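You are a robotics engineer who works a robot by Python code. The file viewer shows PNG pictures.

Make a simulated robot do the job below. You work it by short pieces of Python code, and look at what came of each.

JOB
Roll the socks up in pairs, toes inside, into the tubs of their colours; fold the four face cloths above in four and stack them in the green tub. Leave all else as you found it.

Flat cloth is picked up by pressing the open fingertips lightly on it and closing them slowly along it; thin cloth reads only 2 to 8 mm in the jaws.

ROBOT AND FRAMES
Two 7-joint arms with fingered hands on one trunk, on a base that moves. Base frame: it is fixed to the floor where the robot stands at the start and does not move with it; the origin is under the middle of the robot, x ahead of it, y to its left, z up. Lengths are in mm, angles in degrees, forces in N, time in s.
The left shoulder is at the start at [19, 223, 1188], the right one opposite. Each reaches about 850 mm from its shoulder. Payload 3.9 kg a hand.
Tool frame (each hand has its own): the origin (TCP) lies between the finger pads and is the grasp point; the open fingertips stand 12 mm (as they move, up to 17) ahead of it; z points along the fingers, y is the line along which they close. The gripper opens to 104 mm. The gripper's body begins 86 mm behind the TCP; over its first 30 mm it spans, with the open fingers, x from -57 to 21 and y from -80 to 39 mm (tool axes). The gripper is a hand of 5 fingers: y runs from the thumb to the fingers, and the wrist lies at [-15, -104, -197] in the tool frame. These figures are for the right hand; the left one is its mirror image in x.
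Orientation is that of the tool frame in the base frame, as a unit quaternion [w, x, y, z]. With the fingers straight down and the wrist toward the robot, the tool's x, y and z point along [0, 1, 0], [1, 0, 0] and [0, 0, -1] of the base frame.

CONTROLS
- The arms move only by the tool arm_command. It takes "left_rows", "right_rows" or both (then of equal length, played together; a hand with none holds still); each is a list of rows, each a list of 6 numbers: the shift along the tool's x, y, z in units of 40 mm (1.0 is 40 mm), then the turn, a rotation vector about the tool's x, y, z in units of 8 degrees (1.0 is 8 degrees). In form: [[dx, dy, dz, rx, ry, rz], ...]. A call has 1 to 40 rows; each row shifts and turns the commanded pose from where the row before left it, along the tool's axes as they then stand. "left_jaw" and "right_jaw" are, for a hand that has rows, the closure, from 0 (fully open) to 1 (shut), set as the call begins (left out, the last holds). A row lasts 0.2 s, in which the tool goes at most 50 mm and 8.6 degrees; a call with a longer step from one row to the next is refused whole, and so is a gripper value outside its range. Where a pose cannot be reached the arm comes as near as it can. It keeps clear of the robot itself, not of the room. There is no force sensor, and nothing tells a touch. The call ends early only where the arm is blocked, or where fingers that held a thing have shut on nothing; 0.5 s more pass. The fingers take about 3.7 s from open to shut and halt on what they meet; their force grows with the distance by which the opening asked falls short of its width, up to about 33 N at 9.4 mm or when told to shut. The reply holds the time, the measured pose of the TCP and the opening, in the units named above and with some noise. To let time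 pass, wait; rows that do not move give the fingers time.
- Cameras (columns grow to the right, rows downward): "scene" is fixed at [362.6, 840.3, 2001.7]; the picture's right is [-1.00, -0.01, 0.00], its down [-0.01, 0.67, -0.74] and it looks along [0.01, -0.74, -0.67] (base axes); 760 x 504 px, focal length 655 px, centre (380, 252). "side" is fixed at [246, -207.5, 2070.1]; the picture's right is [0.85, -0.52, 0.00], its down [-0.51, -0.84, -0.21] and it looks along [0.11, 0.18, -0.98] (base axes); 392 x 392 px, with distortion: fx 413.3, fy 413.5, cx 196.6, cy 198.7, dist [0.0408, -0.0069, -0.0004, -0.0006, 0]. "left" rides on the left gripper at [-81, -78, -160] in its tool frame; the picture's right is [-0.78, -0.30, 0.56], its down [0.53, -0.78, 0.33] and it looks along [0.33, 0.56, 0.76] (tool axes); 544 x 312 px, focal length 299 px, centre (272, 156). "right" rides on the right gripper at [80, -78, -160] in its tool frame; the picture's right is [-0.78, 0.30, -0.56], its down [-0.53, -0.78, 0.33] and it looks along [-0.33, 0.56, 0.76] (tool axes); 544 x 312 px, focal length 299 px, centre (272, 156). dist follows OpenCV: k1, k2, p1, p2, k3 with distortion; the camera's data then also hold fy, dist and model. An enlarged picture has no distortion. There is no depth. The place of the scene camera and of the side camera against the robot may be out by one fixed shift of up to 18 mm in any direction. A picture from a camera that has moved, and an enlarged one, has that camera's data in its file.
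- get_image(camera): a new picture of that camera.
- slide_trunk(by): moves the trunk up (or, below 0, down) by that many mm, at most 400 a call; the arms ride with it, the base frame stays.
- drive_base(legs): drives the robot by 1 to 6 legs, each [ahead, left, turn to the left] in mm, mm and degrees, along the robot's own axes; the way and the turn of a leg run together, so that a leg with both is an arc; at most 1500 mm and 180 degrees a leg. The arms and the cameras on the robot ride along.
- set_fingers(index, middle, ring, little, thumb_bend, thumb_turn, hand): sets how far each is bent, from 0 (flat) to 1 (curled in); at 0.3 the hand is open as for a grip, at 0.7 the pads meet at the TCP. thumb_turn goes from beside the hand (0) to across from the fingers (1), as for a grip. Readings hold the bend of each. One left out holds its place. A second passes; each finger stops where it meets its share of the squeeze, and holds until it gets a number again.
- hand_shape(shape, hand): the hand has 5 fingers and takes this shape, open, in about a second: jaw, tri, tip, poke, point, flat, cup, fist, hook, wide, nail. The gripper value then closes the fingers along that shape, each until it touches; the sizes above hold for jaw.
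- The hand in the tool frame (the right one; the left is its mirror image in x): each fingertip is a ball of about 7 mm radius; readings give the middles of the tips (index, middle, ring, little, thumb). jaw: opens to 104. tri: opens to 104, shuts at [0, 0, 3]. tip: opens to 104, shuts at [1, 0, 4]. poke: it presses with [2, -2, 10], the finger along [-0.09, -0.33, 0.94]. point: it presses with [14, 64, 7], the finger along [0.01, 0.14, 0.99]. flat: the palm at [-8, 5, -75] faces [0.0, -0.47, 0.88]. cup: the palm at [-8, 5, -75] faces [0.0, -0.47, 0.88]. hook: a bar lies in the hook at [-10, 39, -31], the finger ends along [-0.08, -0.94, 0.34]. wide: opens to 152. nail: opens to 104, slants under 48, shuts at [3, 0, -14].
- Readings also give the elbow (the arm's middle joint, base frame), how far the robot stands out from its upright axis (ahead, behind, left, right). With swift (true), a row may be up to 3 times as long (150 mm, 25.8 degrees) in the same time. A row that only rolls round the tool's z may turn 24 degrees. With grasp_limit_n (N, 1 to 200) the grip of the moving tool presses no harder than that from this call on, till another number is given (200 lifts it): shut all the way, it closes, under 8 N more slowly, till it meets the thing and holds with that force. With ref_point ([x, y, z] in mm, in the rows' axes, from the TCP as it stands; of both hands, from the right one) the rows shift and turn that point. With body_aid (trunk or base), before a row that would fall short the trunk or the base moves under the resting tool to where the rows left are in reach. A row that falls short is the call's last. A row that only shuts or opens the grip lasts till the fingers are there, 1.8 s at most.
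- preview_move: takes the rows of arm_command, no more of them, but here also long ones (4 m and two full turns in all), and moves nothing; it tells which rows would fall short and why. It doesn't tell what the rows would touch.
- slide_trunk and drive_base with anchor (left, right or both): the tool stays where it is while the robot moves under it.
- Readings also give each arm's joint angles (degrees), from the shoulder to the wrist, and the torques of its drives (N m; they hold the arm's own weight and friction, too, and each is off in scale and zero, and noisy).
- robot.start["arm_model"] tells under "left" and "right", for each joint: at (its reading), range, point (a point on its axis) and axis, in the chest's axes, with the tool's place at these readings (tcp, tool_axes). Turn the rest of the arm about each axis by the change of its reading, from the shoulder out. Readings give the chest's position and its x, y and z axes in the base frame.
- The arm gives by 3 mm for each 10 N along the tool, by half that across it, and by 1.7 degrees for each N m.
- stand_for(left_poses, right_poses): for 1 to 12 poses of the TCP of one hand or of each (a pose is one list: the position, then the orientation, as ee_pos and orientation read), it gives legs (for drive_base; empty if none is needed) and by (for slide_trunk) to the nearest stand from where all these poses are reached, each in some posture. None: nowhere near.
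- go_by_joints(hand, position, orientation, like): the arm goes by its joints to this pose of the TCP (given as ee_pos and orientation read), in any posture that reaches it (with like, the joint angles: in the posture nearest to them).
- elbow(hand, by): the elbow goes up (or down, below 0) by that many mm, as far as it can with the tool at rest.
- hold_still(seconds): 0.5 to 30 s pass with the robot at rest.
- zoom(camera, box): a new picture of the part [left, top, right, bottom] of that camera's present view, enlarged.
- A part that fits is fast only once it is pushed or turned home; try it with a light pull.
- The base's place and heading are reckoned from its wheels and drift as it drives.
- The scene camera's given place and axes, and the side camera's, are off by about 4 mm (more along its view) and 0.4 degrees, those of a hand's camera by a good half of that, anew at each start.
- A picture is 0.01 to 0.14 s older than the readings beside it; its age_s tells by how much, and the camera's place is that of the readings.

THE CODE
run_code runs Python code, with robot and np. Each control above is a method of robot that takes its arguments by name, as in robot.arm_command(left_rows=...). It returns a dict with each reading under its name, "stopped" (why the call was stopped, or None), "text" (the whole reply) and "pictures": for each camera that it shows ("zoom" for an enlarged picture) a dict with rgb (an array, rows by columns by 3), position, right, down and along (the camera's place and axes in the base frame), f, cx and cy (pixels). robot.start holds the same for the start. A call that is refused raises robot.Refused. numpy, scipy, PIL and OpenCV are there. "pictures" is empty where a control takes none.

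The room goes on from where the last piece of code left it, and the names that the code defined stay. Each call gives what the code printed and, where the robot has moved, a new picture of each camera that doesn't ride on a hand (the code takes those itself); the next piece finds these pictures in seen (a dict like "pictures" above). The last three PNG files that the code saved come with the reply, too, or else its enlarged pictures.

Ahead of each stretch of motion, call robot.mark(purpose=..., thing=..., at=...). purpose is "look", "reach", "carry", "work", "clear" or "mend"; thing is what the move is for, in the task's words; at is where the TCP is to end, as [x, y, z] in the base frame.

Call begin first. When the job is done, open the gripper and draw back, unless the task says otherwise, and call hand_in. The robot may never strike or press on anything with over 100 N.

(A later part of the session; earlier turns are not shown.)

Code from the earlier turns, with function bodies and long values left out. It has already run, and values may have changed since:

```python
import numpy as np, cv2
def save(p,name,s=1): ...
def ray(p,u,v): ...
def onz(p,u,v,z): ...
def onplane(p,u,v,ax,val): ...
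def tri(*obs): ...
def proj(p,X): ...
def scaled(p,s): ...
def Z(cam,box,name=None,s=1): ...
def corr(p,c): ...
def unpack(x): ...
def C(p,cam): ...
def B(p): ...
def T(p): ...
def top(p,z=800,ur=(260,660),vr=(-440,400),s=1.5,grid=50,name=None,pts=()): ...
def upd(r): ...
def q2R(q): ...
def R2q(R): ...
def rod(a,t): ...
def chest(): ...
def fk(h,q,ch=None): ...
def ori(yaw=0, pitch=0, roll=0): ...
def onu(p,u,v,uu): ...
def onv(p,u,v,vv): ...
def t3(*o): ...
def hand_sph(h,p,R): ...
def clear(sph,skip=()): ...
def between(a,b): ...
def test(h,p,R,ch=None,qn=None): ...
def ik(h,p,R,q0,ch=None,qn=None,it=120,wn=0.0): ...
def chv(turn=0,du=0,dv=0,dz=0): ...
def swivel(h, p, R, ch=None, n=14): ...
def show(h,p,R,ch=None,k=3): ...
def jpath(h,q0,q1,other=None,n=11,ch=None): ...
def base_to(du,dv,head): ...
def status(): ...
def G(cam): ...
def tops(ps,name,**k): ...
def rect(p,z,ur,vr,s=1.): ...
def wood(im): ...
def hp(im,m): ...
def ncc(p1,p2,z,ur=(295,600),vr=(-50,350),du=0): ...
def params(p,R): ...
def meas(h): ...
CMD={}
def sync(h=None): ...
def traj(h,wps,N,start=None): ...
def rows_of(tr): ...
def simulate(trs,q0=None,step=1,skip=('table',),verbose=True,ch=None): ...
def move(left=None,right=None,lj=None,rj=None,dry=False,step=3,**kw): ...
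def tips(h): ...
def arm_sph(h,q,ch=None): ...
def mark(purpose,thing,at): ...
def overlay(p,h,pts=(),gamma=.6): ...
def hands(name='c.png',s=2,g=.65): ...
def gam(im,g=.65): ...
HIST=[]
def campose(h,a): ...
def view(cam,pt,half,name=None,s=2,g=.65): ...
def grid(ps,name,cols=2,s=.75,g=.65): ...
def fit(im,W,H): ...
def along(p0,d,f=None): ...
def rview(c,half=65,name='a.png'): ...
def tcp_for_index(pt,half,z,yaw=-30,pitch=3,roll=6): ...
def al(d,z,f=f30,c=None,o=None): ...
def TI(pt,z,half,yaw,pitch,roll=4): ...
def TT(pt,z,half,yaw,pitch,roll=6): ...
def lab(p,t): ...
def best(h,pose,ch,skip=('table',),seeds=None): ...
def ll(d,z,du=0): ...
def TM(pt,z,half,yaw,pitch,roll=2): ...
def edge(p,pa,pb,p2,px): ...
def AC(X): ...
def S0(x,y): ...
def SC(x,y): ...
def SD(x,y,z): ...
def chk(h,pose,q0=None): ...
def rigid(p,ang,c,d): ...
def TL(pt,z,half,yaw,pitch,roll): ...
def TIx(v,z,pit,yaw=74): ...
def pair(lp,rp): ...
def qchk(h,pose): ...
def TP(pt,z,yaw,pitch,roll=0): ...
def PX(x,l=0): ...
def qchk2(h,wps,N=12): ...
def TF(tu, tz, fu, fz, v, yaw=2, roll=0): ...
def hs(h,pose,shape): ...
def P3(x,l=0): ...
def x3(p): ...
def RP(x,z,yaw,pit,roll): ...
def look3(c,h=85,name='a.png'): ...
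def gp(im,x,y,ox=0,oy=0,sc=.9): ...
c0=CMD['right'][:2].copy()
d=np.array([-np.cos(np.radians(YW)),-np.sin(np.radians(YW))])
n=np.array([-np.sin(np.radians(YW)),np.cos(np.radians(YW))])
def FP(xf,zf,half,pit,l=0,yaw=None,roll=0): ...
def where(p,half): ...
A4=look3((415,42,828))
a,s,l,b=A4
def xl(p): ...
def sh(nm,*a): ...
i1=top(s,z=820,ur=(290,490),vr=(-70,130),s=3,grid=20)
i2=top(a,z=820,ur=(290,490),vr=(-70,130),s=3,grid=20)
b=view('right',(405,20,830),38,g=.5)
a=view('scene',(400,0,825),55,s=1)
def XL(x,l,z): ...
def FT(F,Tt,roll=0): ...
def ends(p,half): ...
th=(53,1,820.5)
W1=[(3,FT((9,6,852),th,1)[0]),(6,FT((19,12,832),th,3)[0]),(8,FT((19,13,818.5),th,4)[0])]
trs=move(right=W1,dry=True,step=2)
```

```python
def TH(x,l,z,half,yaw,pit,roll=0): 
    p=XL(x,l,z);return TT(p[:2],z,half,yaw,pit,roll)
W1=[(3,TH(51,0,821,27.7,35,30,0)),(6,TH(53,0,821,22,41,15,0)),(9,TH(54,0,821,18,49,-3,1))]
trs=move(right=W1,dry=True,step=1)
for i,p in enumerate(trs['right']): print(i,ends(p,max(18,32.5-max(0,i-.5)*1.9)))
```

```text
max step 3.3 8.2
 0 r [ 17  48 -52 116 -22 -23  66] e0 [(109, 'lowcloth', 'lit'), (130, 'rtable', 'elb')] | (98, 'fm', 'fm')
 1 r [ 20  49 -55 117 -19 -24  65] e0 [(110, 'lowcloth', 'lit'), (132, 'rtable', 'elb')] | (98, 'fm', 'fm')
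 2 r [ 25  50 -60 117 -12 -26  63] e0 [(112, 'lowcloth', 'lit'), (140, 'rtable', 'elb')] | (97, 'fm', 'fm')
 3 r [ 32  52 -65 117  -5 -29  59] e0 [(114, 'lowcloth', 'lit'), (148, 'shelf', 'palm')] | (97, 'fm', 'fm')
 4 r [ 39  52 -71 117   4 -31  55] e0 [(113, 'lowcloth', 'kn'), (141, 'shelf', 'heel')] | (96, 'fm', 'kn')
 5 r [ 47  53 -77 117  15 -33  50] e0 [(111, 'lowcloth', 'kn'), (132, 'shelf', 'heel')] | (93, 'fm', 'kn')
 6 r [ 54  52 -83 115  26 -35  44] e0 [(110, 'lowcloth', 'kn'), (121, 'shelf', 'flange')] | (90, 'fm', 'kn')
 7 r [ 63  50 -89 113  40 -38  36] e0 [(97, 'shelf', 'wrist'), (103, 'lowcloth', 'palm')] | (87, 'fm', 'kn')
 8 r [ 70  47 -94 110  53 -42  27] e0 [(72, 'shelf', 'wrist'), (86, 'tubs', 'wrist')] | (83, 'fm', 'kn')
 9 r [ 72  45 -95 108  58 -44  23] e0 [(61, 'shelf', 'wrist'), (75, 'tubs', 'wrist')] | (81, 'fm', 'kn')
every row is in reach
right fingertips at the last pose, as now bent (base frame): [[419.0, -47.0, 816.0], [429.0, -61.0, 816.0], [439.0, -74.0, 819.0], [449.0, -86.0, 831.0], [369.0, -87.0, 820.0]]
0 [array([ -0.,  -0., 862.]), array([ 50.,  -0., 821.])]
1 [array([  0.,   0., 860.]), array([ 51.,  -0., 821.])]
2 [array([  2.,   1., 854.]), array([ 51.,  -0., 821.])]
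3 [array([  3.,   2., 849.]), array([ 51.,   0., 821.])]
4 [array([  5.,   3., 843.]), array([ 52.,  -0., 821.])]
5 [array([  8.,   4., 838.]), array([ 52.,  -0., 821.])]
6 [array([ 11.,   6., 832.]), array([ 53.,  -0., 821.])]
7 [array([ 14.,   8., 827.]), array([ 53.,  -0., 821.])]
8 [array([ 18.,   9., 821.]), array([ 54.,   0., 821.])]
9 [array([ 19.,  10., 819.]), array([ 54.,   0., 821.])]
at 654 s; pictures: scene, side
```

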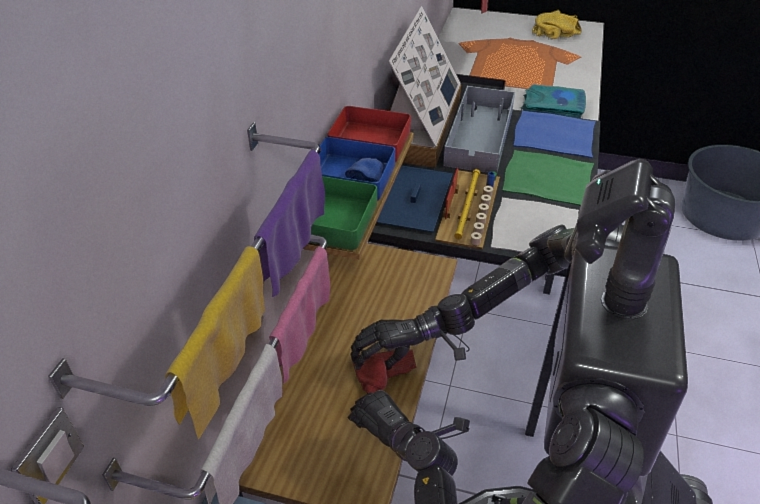

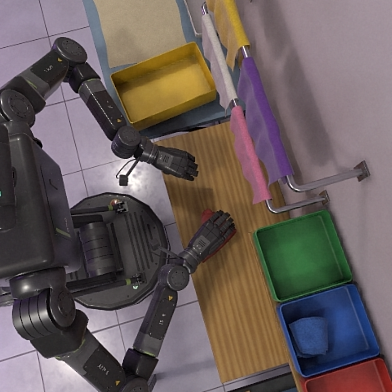

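```python
W1=[(4,TH(51,0,821,25.8,35,32,0)),(8,TH(54,0,821,18.3,42,16,0)),(11,TH(55,0,821.5,18,49,-4,1))]
mark('work','red socks (hold the roll)',W1[-1][1])
r=move(right=W1,rj=1-23/104,grasp_limit_n=5)
print([xl(t) for t in tips('right')])
A4=look3((405,35,825))
```

```text
Traceback (most recent call last):
  File "code400", line 3, in <module>
    r=move(right=W1,rj=1-23/104,grasp_limit_n=5)
  File "code23", line 51, in move
    r=upd(robot.arm_command(**args,**kw))
          ~~~~~~~~~~~~~~~~~^^^^^^^^^^^^^
Refused: row 10 steps farther than a row can; nothing moved
at 654 s; pictures: scene, side
```

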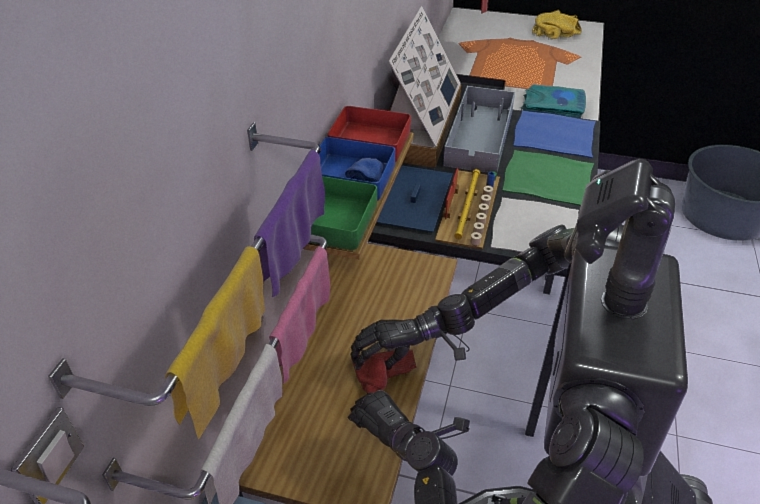

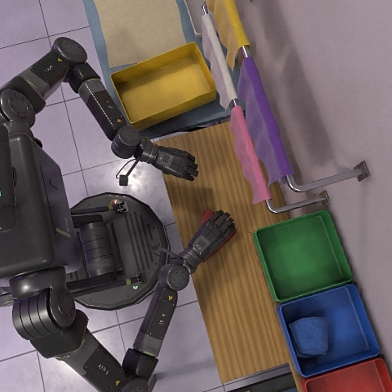

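```python
W1=[(4,TH(51,0,821,25.8,36,31,0)),(8,TH(54,0,821,18.3,43,13,0)),(11,TH(55,0,821.5,18,49,-4,1))]
rr=np.array(rows_of(traj('right',W1,11)));print(np.linalg.norm(rr[:,3:],axis=1).max()*8)
r=move(right=W1,rj=1-23/104,grasp_limit_n=5)
print([xl(t) for t in tips('right')])
A4=look3((405,35,825))
```

```text
7.507319327630269
right at [400.7  37.8 821.9  48.8  -3.8   1.1] off [-0.5 -0.  -1.5 -0.2  0.2  0.1] gap 21.4 elb [ 220. -303. 1105.]
[array([ 23.,  15., 816.]), array([ 18.,  -1., 817.]), array([ 13., -16., 820.]), array([  5., -30., 831.]), array([ 57.,  -0., 820.])]
at 657 s; pictures: scene, side, a.png
```

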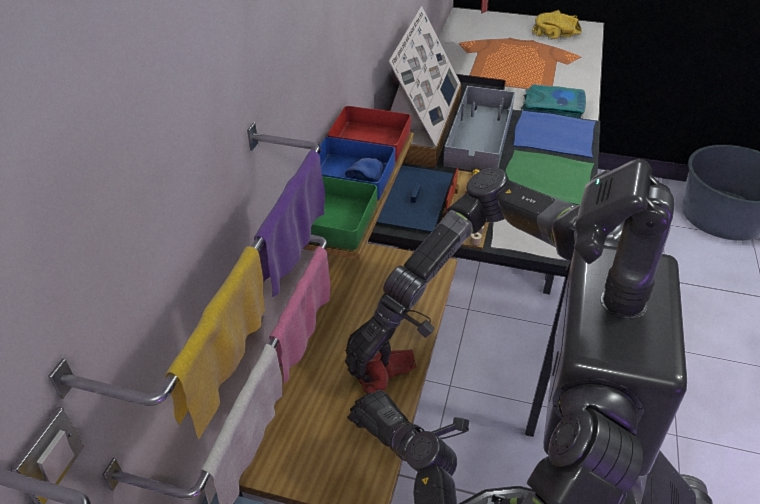

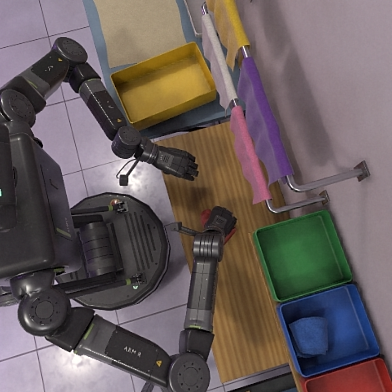

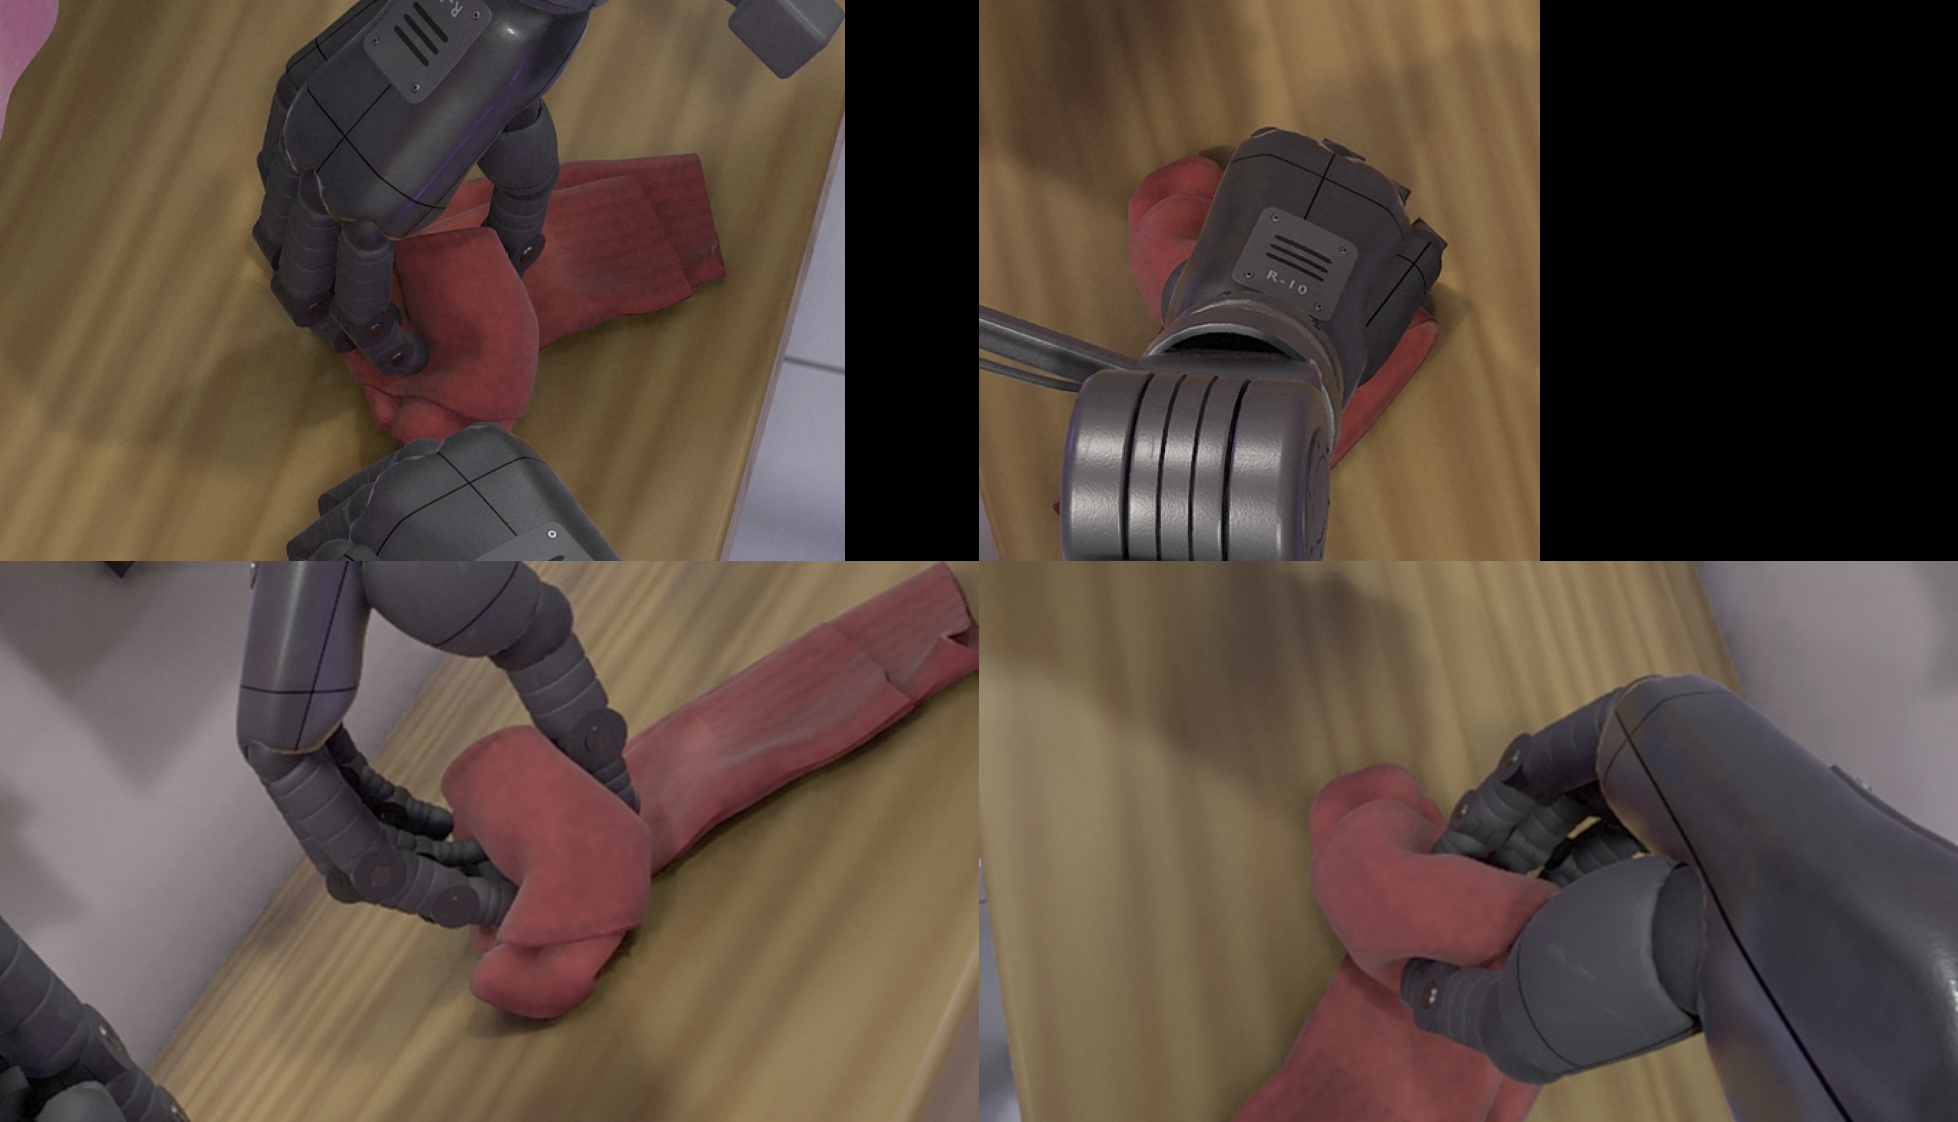

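```python
F0=ends(CMD['right'],18)[0];print(F0)
def FH(x,l,z,half,yaw,pit,roll=0):
    R=T(ori(yaw,pit,roll).T).T;p=XL(x,l,z)-R@np.array([0,half,3.3]);return list(p)+[yaw,pit,roll]
hf=lambda i:min(46,18+max(0,i-.4)*2.8)
W2=[(2,FH(20,10,818,hf(2),49,-7,1)),(6,FH(20,10,818,hf(6),49,-7,1)),(10,FH(20,10,818.5,hf(10),49,-1,1)),(12,FH(20,10,819,46,49,4,1))]
tr=traj('right',W2,12)
for i,p in enumerate(tr): print(i,ends(p,hf(i)))
simulate({'right':tr},step=4)
mark('work','red socks (pin the leg)',W2[-1][1])
r=move(right=W2,rj=1-78/104,grasp_limit_n=200)
print([xl(t) for t in tips('right')])
A4=look3((395,28,825),90)
```

```text
[ 20.  10. 819.]
0 [array([ 20.,  10., 819.]), array([ 55.,  -0., 821.])]
1 [array([ 20.,  10., 818.]), array([ 58.,  -1., 822.])]
2 [array([ 20.,  10., 818.]), array([ 63.,  -2., 823.])]
3 [array([ 20.,  10., 818.]), array([ 68.,  -4., 824.])]
4 [array([ 20.,  10., 818.]), array([ 73.,  -5., 825.])]
5 [array([ 20.,  10., 818.]), array([ 79.,  -7., 826.])]
6 [array([ 20.,  10., 818.]), array([ 84.,  -8., 826.])]
7 [array([ 20.,  10., 818.]), array([ 90., -10., 826.])]
8 [array([ 21.,  10., 818.]), array([ 96., -12., 825.])]
9 [array([ 21.,  10., 818.]), array([102., -13., 823.])]
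10 [array([ 20.,  10., 818.]), array([106., -15., 820.])]
11 [array([ 20.,  10., 819.]), array([108., -15., 816.])]
12 [array([ 20.,  10., 819.]), array([108., -15., 813.])]
 0 r [ 73  44 -96 108  59 -45  24] e0 [(58, 'shelf', 'wrist'), (73, 'tubs', 'wrist')] | (81, 'fm', 'kn')
 4 r [ 74  44 -97 108  61 -48  23] e0 [(55, 'shelf', 'wrist'), (69, 'tubs', 'wrist')] | (83, 'fm', 'kn')
 8 r [ 73  48 -97 111  59 -45  23] e0 [(68, 'shelf', 'wrist'), (82, 'tubs', 'wrist')] | (92, 'fm', 'kn')
12 r [ 68  53 -95 114  50 -35  26] e0 [(99, 'shelf', 'wrist'), (114, 'tubs', 'wrist')] | (105, 'fm', 'kn')
right at [382.   16.5 817.4  48.9   4.    1. ] off [-0.9 -0.2 -1.7 -0.1  0.  -0. ] gap 78.2 elb [ 178. -338. 1097.]
[array([ 22.,  15., 816.]), array([ 17.,  -1., 816.]), array([ 14., -17., 820.]), array([ 12., -32., 833.]), array([111., -15., 810.])]
at 659 s; pictures: scene, side, a.png
```

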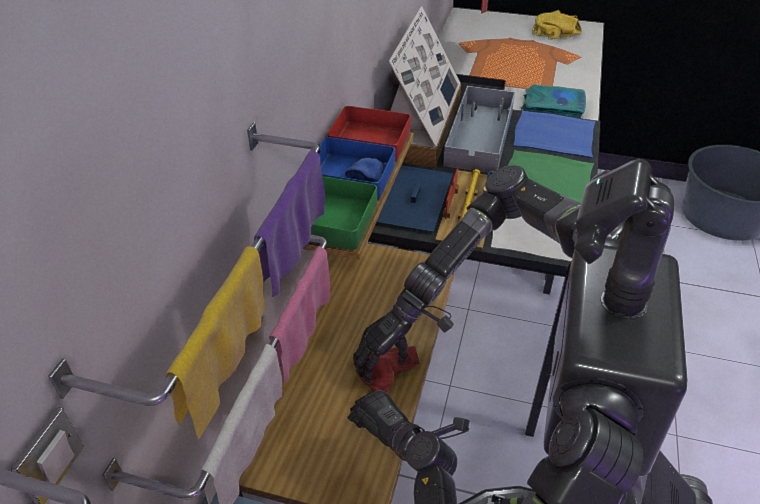

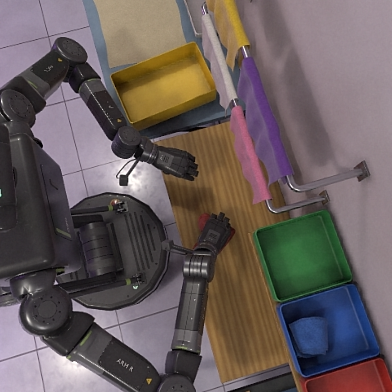

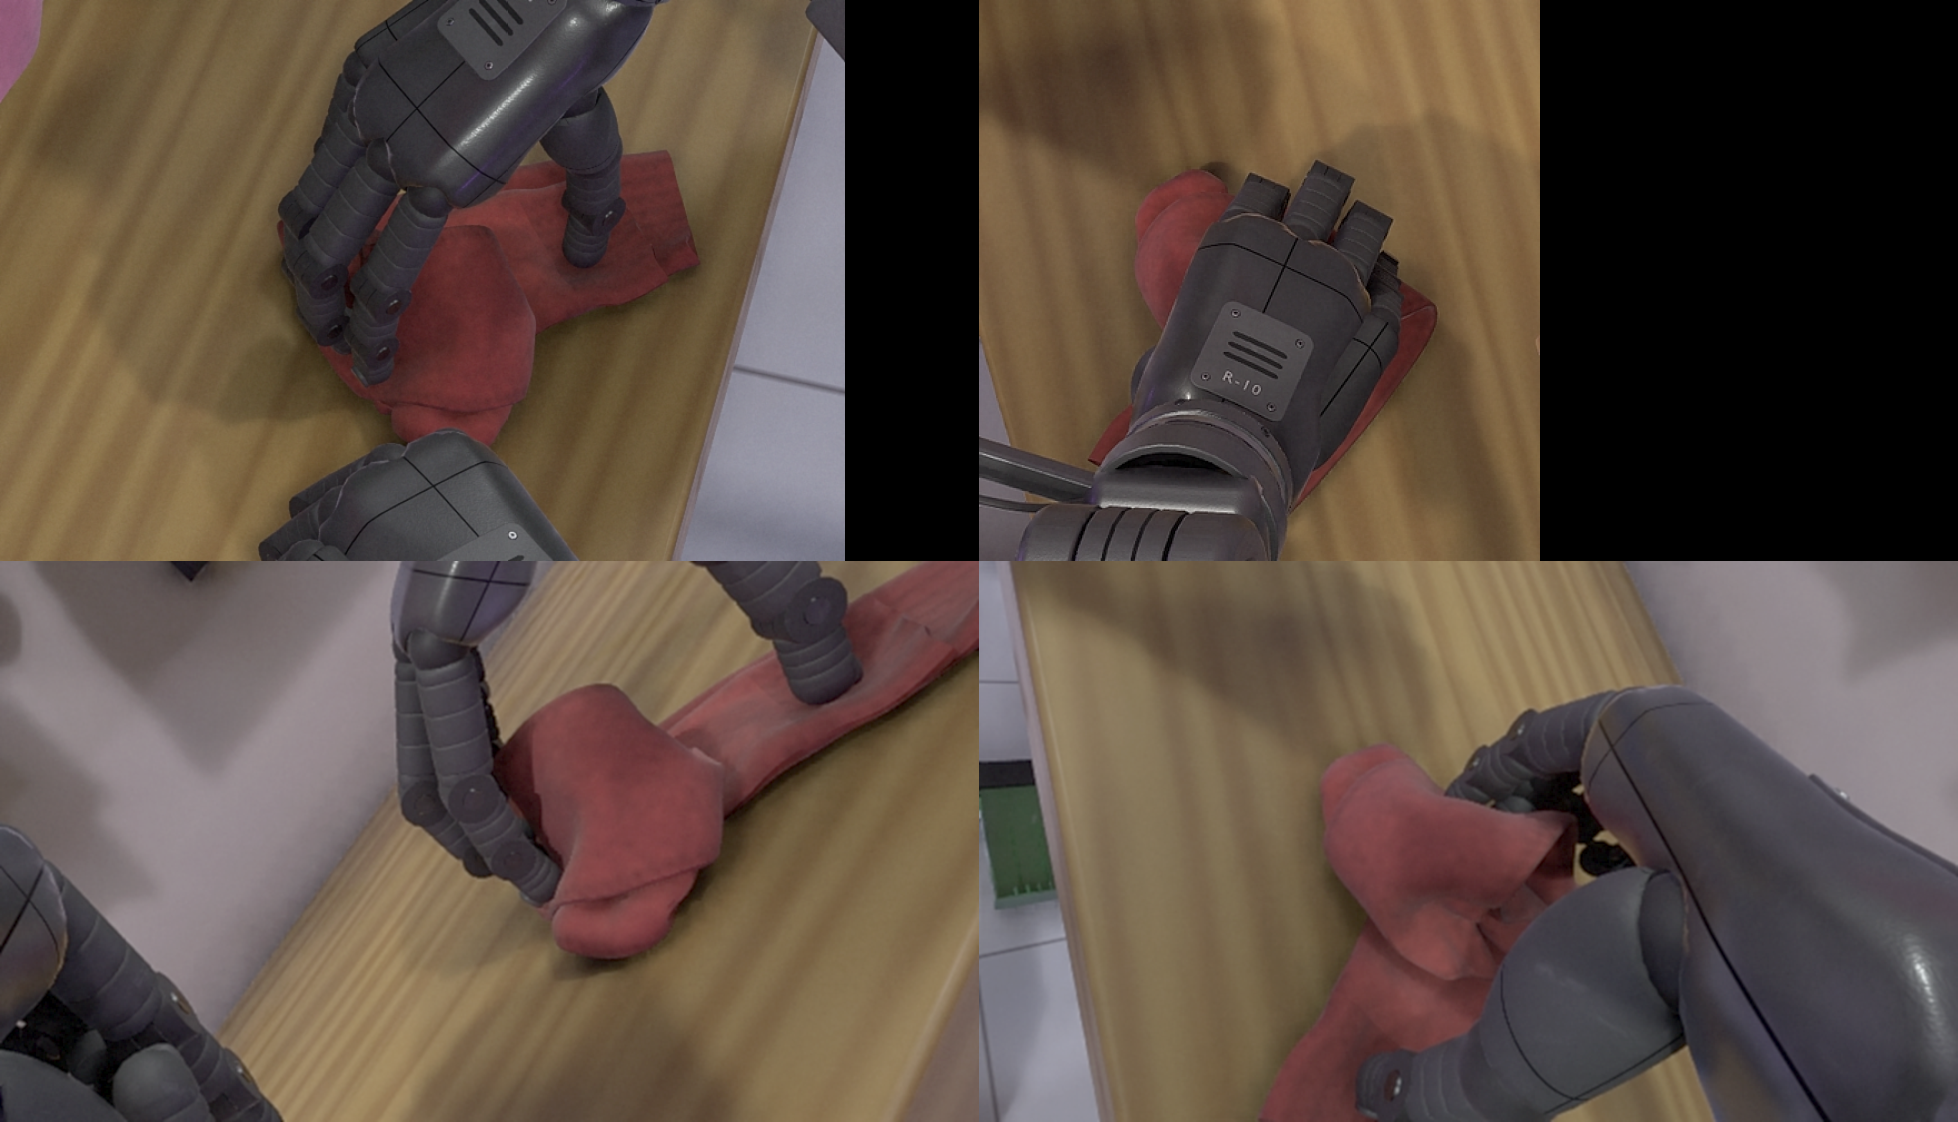

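```python
a,s,l,b=A4
bz=view('right',XL(55,0,825),45);lz=view('left',XL(50,10,825),50)
grid([bz,lz],'a.png',cols=1,s=1,g=.55)
for nm,(x,y,z) in dict(nosefront=(1450,978,812),toe1=(1500,960,814),toe2=(1535,900,820),nearnose=(1370,915,812)).items(): print(nm,xl(T(onz(*gp(b,x,y,979,562),z))))
sh('ridge far',gp(a,495,228),gp(l,605,685,0,562),gp(b,1565,815,979,562))
```

```text
nosefront [ 74. -19. 812.]
toe1 [ 58. -30. 814.]
toe2 [ 33. -28. 820.]
nearnose [ 78.  14. 812.]
ridge far [372.  26. 869.] [ 68.  11. 869.] [4.2, 10.3, 13.7]
at 659 s; pictures: a.png
```

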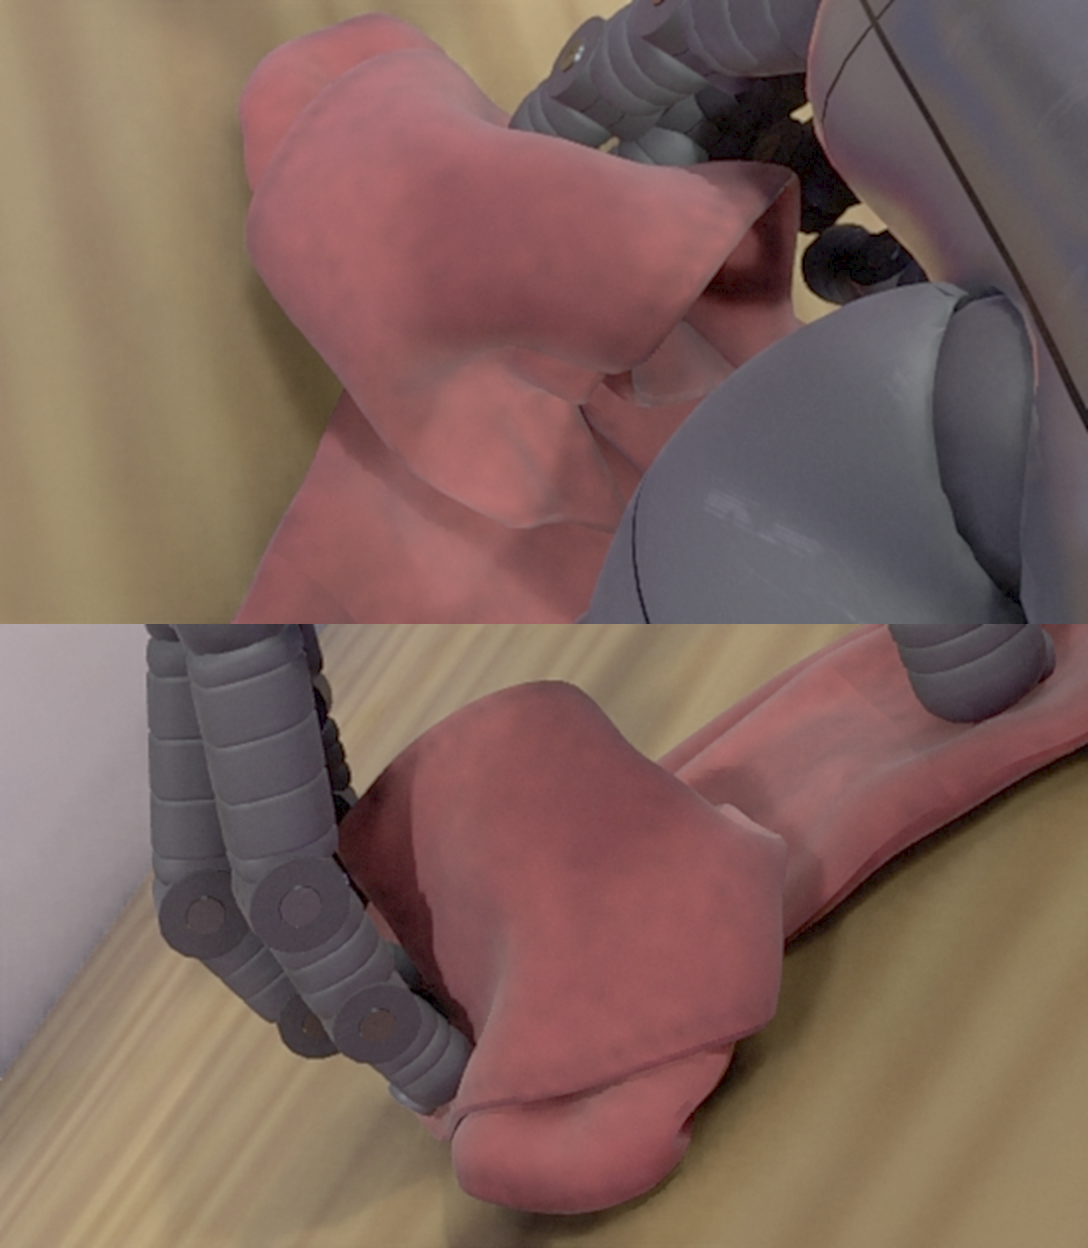

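```python
hf=lambda i:max(21,46-max(0,i-.4)*1.9)
def push(yaws,pits,roll):
    return [(i,TH(108,-15,813,hf(i),y,p,r_)) for i,y,p,r_ in zip((3,6,9,12,14),yaws,pits,roll)]
W3=push((48,46,44,42,41),(14,25,35,38,33),(0,-2,-4,-5,-4))
trs=move(right=W3,dry=True,step=2)
for i,p in enumerate(trs['right']): print(i,ends(p,hf(i)))
```

```text
max step 3.9 4.2
 0 r [ 67  53 -95 114  50 -35  26] e0 [(99, 'shelf', 'wrist'), (114, 'tubs', 'wrist')] | (104, 'fm', 'kn')
 2 r [ 63  57 -92 116  42 -30  30] e0 [(118, 'shelf', 'wrist'), (126, 'lowcloth', 'kn')] | (108, 'fm', 'fm')
 4 r [ 53  60 -86 118  28 -23  37] e0 [(130, 'lowcloth', 'kn'), (142, 'shelf', 'heel')] | (111, 'fm', 'fm')
 6 r [ 39  62 -73 120  10 -19  47] e0 [(135, 'lowcloth', 'lit'), (157, 'shelf', 'palm')] | (117, 'fm', 'fm')
 8 r [ 19  61 -56 120  -8 -13  55] e0 [(138, 'lowcloth', 'lit'), (153, 'rtable', 'elb')] | (124, 'fm', 'fm')
10 r [  7  57 -45 119 -16 -11  57] e0 [(136, 'rtable', 'elb'), (143, 'lowcloth', 'lit')] | (130, 'fm', 'fm')
12 r [  2  55 -39 120 -20 -10  57] e0 [(129, 'rtable', 'elb'), (148, 'lowcloth', 'lit')] | (134, 'fm', 'fm')
14 r [ 11  59 -49 121 -13 -16  57] e0 [(141, 'rtable', 'elb'), (148, 'lowcloth', 'lit')] | (133, 'fm', 'fm')
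every row is in reach
right fingertips at the last pose, as now bent (base frame): [[383.0, -79.0, 847.0], [391.0, -94.0, 849.0], [395.0, -111.0, 852.0], [392.0, -127.0, 863.0], [315.0, -118.0, 797.0]]
0 [array([ 20.,  10., 819.]), array([108., -15., 813.])]
1 [array([ 22.,   9., 822.]), array([108., -15., 813.])]
2 [array([ 26.,   7., 827.]), array([108., -15., 813.])]
3 [array([ 31.,   6., 833.]), array([108., -15., 813.])]
4 [array([ 36.,   4., 837.]), array([108., -15., 813.])]
5 [array([ 41.,   1., 840.]), array([108., -15., 813.])]
6 [array([ 46.,  -1., 843.]), array([108., -15., 813.])]
7 [array([ 51.,  -2., 845.]), array([108., -15., 813.])]
8 [array([ 56.,  -4., 847.]), array([108., -15., 813.])]
9 [array([ 60.,  -6., 847.]), array([108., -15., 813.])]
10 [array([ 64.,  -7., 846.]), array([108., -15., 813.])]
11 [array([ 68.,  -8., 845.]), array([108., -15., 813.])]
12 [array([ 71.,  -9., 842.]), array([108., -15., 813.])]
13 [array([ 72., -10., 839.]), array([108., -15., 813.])]
14 [array([ 73., -10., 836.]), array([108., -15., 813.])]
at 659 s; pictures: scene, side
```

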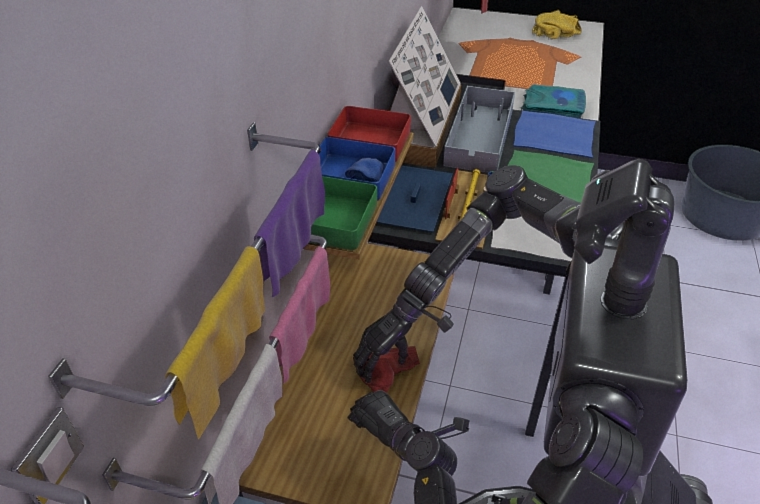

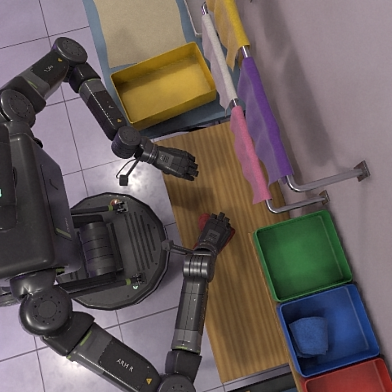

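```python
hf=lambda i:max(31,46-max(0,i-.4)*1.9)
W3=[(3,TH(108,-13,813,hf(3),47,14,0)),(6,TH(108,-10,813,hf(6),45,26,-2)),(9,TH(108,-8,813,31,44,34,-3))]
mark('work','red socks (roll up)',W3[-1][1])
r=move(right=W3,rj=1-48/104,grasp_limit_n=5)
print([xl(t) for t in tips('right')])
A4=look3((385,22,828),90)
```

```text
right at [364.9   5.3 831.9  44.2  34.2  -3. ] off [-1.3  0.  -1.1  0.2  0.2 -0. ] gap 48.0 elb [  39. -361. 1013.]
[array([ 59.,   9., 846.]), array([ 57.,  -9., 846.]), array([ 55., -25., 851.]), array([ 58., -40., 862.]), array([109.,  -7., 812.])]
at 661 s; pictures: scene, side, a.png
```

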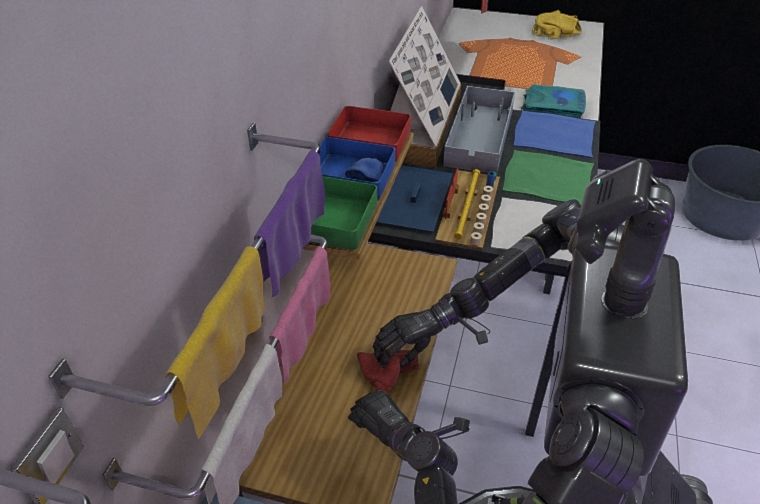

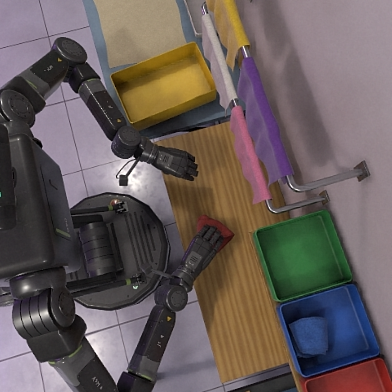

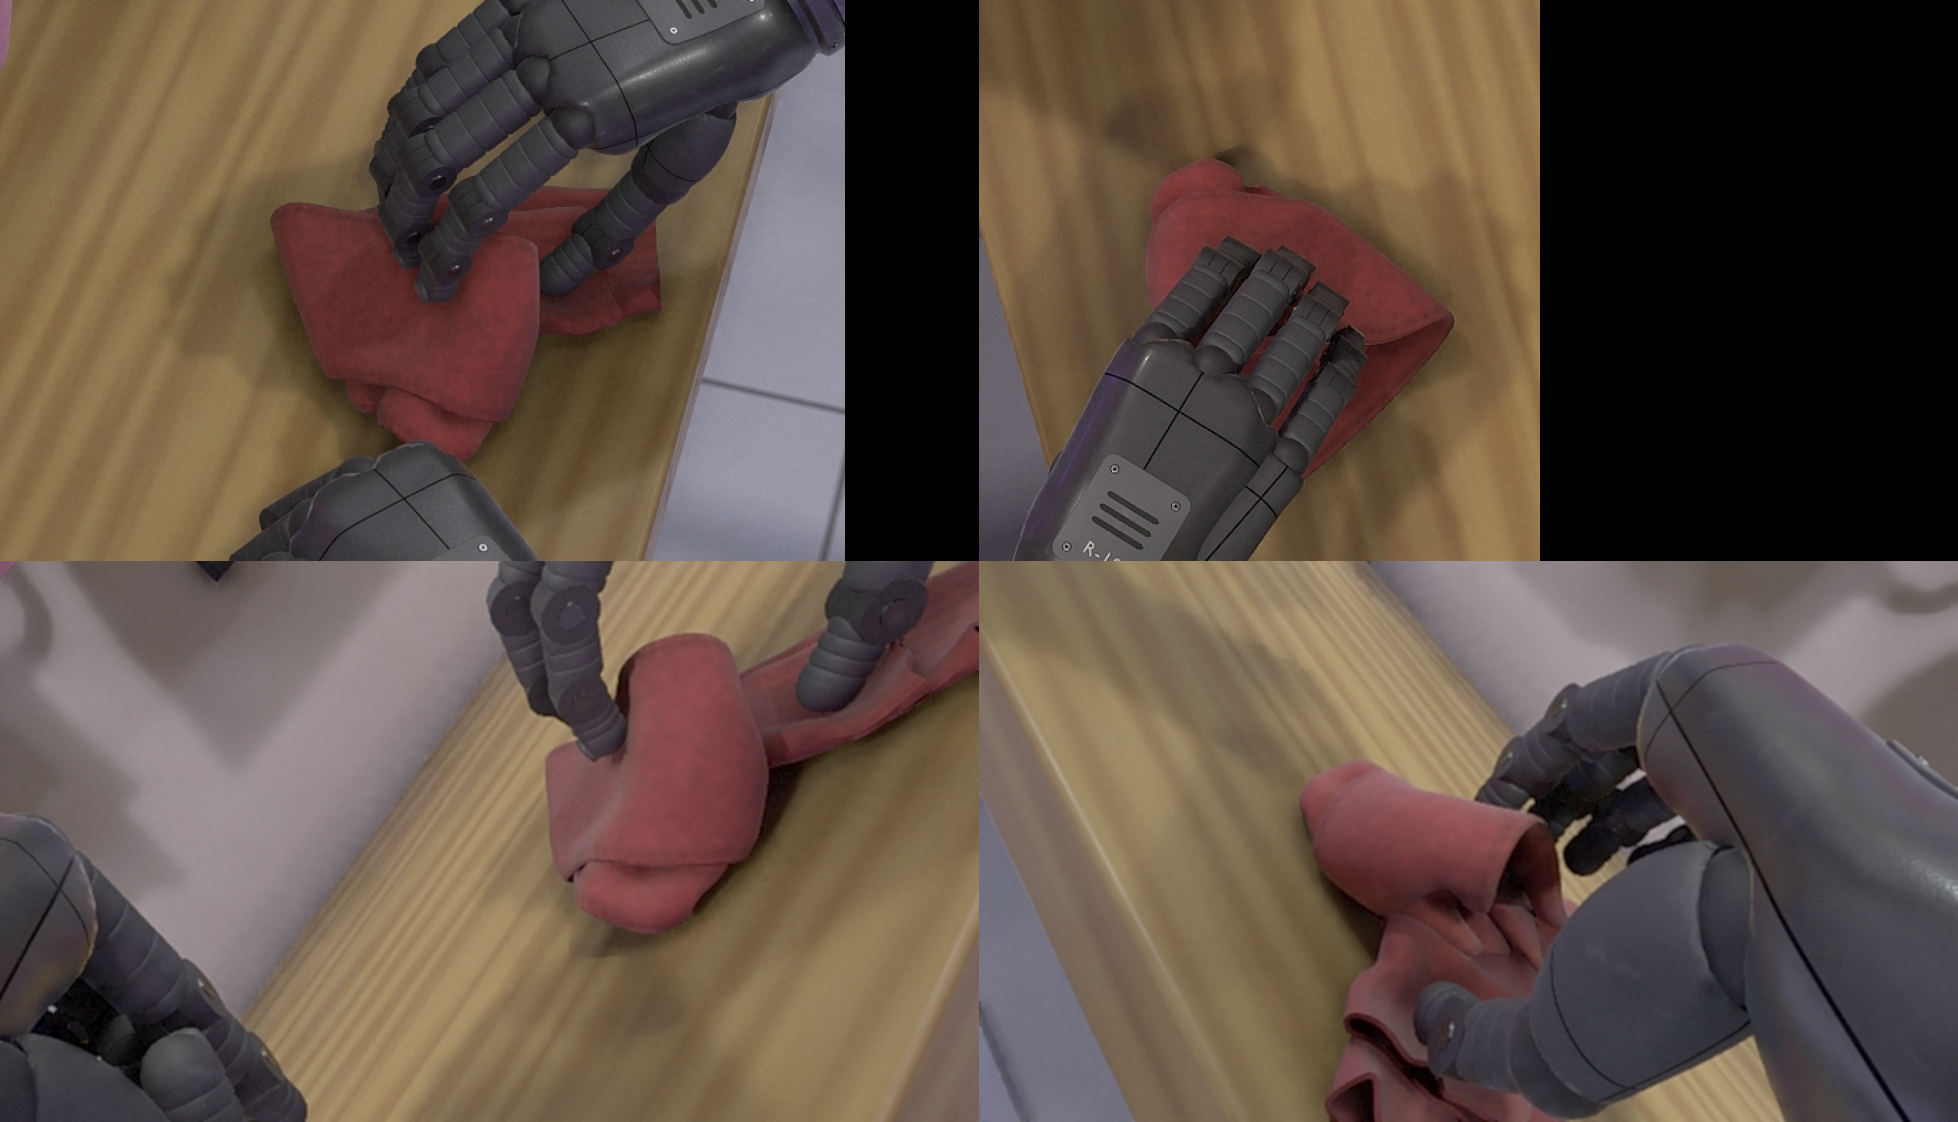

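```python
a,s,l,b=A4
sh('far fold',gp(s,1452,318,979),gp(a,273,210))
sh('near fold',gp(s,1310,200,979),gp(a,328,372))
sh('A near nose',gp(a,505,418),gp(l,745,857,0,562))
sh('ridge far top',gp(a,530,242),gp(l,715,635,0,562))
for nm,(x,y,z) in dict(nosefront=(1475,952,812),toe1=(1510,950,812),toe2=(1535,920,816),nearnose=(1390,912,812),Bcuff=(1345,1022,812),Acuff=(1330,1100,810)).items(): print(nm,xl(T(onz(*gp(b,x,y,979,562),z))))
print('B end',xl(T(onz(*gp(s,1210,160,979),820))))
bz=view('right',XL(70,0,825),50);lz=view('left',XL(60,10,825),55)
grid([bz,lz],'a.png',cols=1,s=1,g=.55)
```

```text
far fold [451.  -9. 813.] [ 21. -61. 813.] [0.8, 0.8]
near fold [413.  50. 805.] [ 21.   9. 805.] [0.5, 0.5]
A near nose [346.  52. 809.] [ 76.  47. 809.] [2.7, 2.7]
ridge far top [348.  10. 854.] [ 97.  11. 854.] [2.1, 2.1]
nosefront [ 78. -17. 812.]
toe1 [ 64. -31. 812.]
toe2 [ 42. -39. 816.]
nearnose [ 89.  14. 812.]
Bcuff [134.  15. 812.]
Acuff [152.  12. 810.]
B end [ 37.  47. 820.]
at 661 s; pictures: a.png
```

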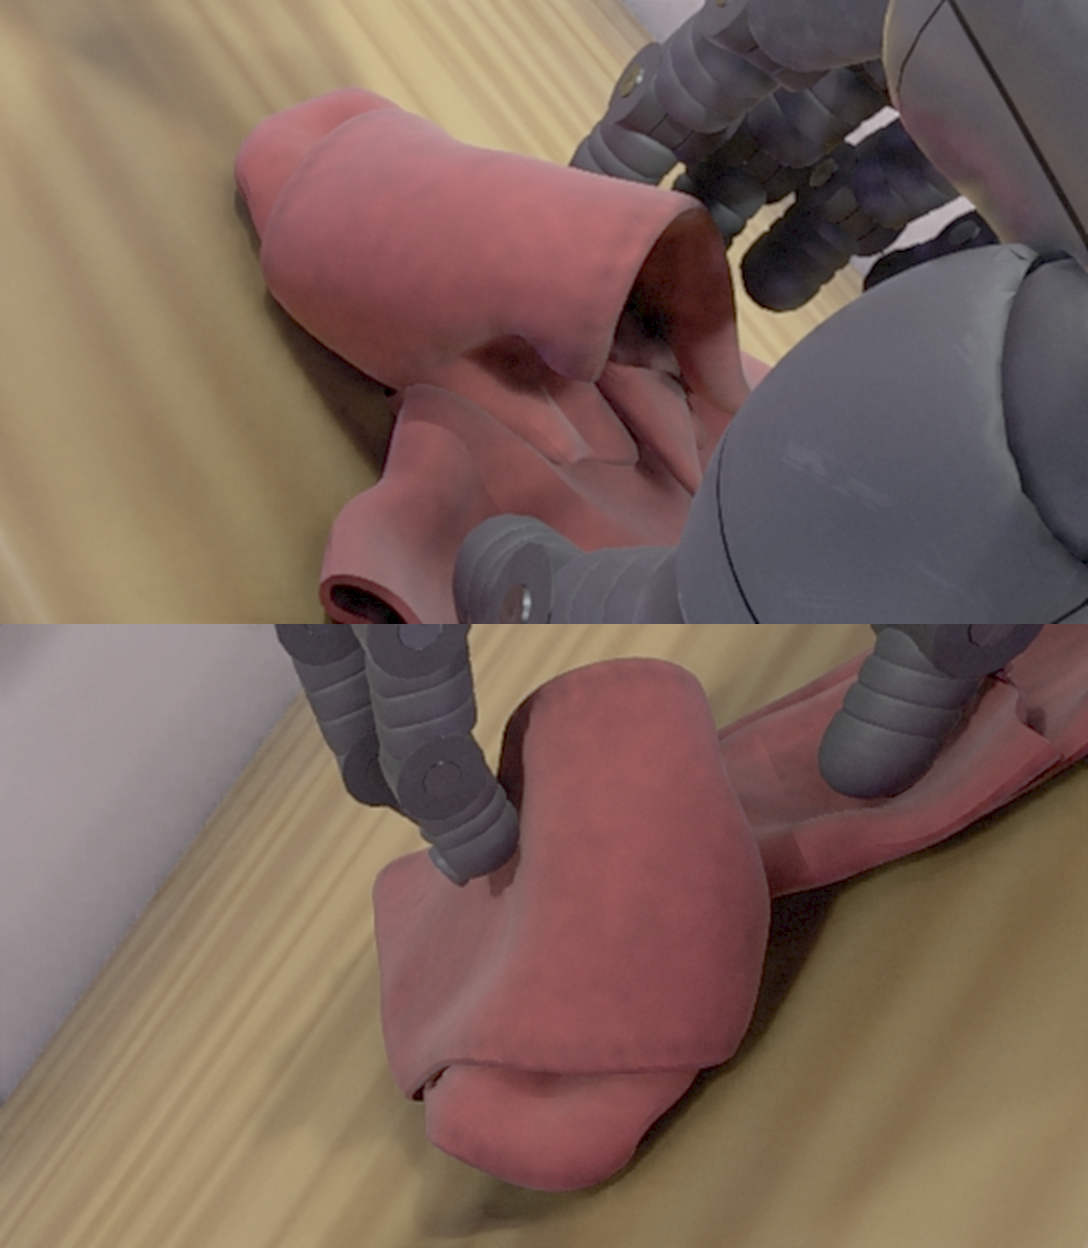

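```python
p0=robot.start['pictures'];print(p0.keys())
i1=top(C(p0['side'],'side'),z=803,ur=(280,640),vr=(-410,360),s=1.4);i2=top(C(p0['scene'],'scene'),z=803,ur=(280,640),vr=(-410,360),s=1.4)
save(np.vstack([np.array(i1),np.array(i2)]),'a.png')
a1=view('side',(510,-290,1120),90,s=1);a2=view('scene',(510,-290,1120),80,s=1)
grid([a1,a2],'b.png',cols=2,s=.85)
```

```text
dict_keys(['scene', 'right', 'left', 'side'])
at 661 s; pictures: a.png, b.png
```

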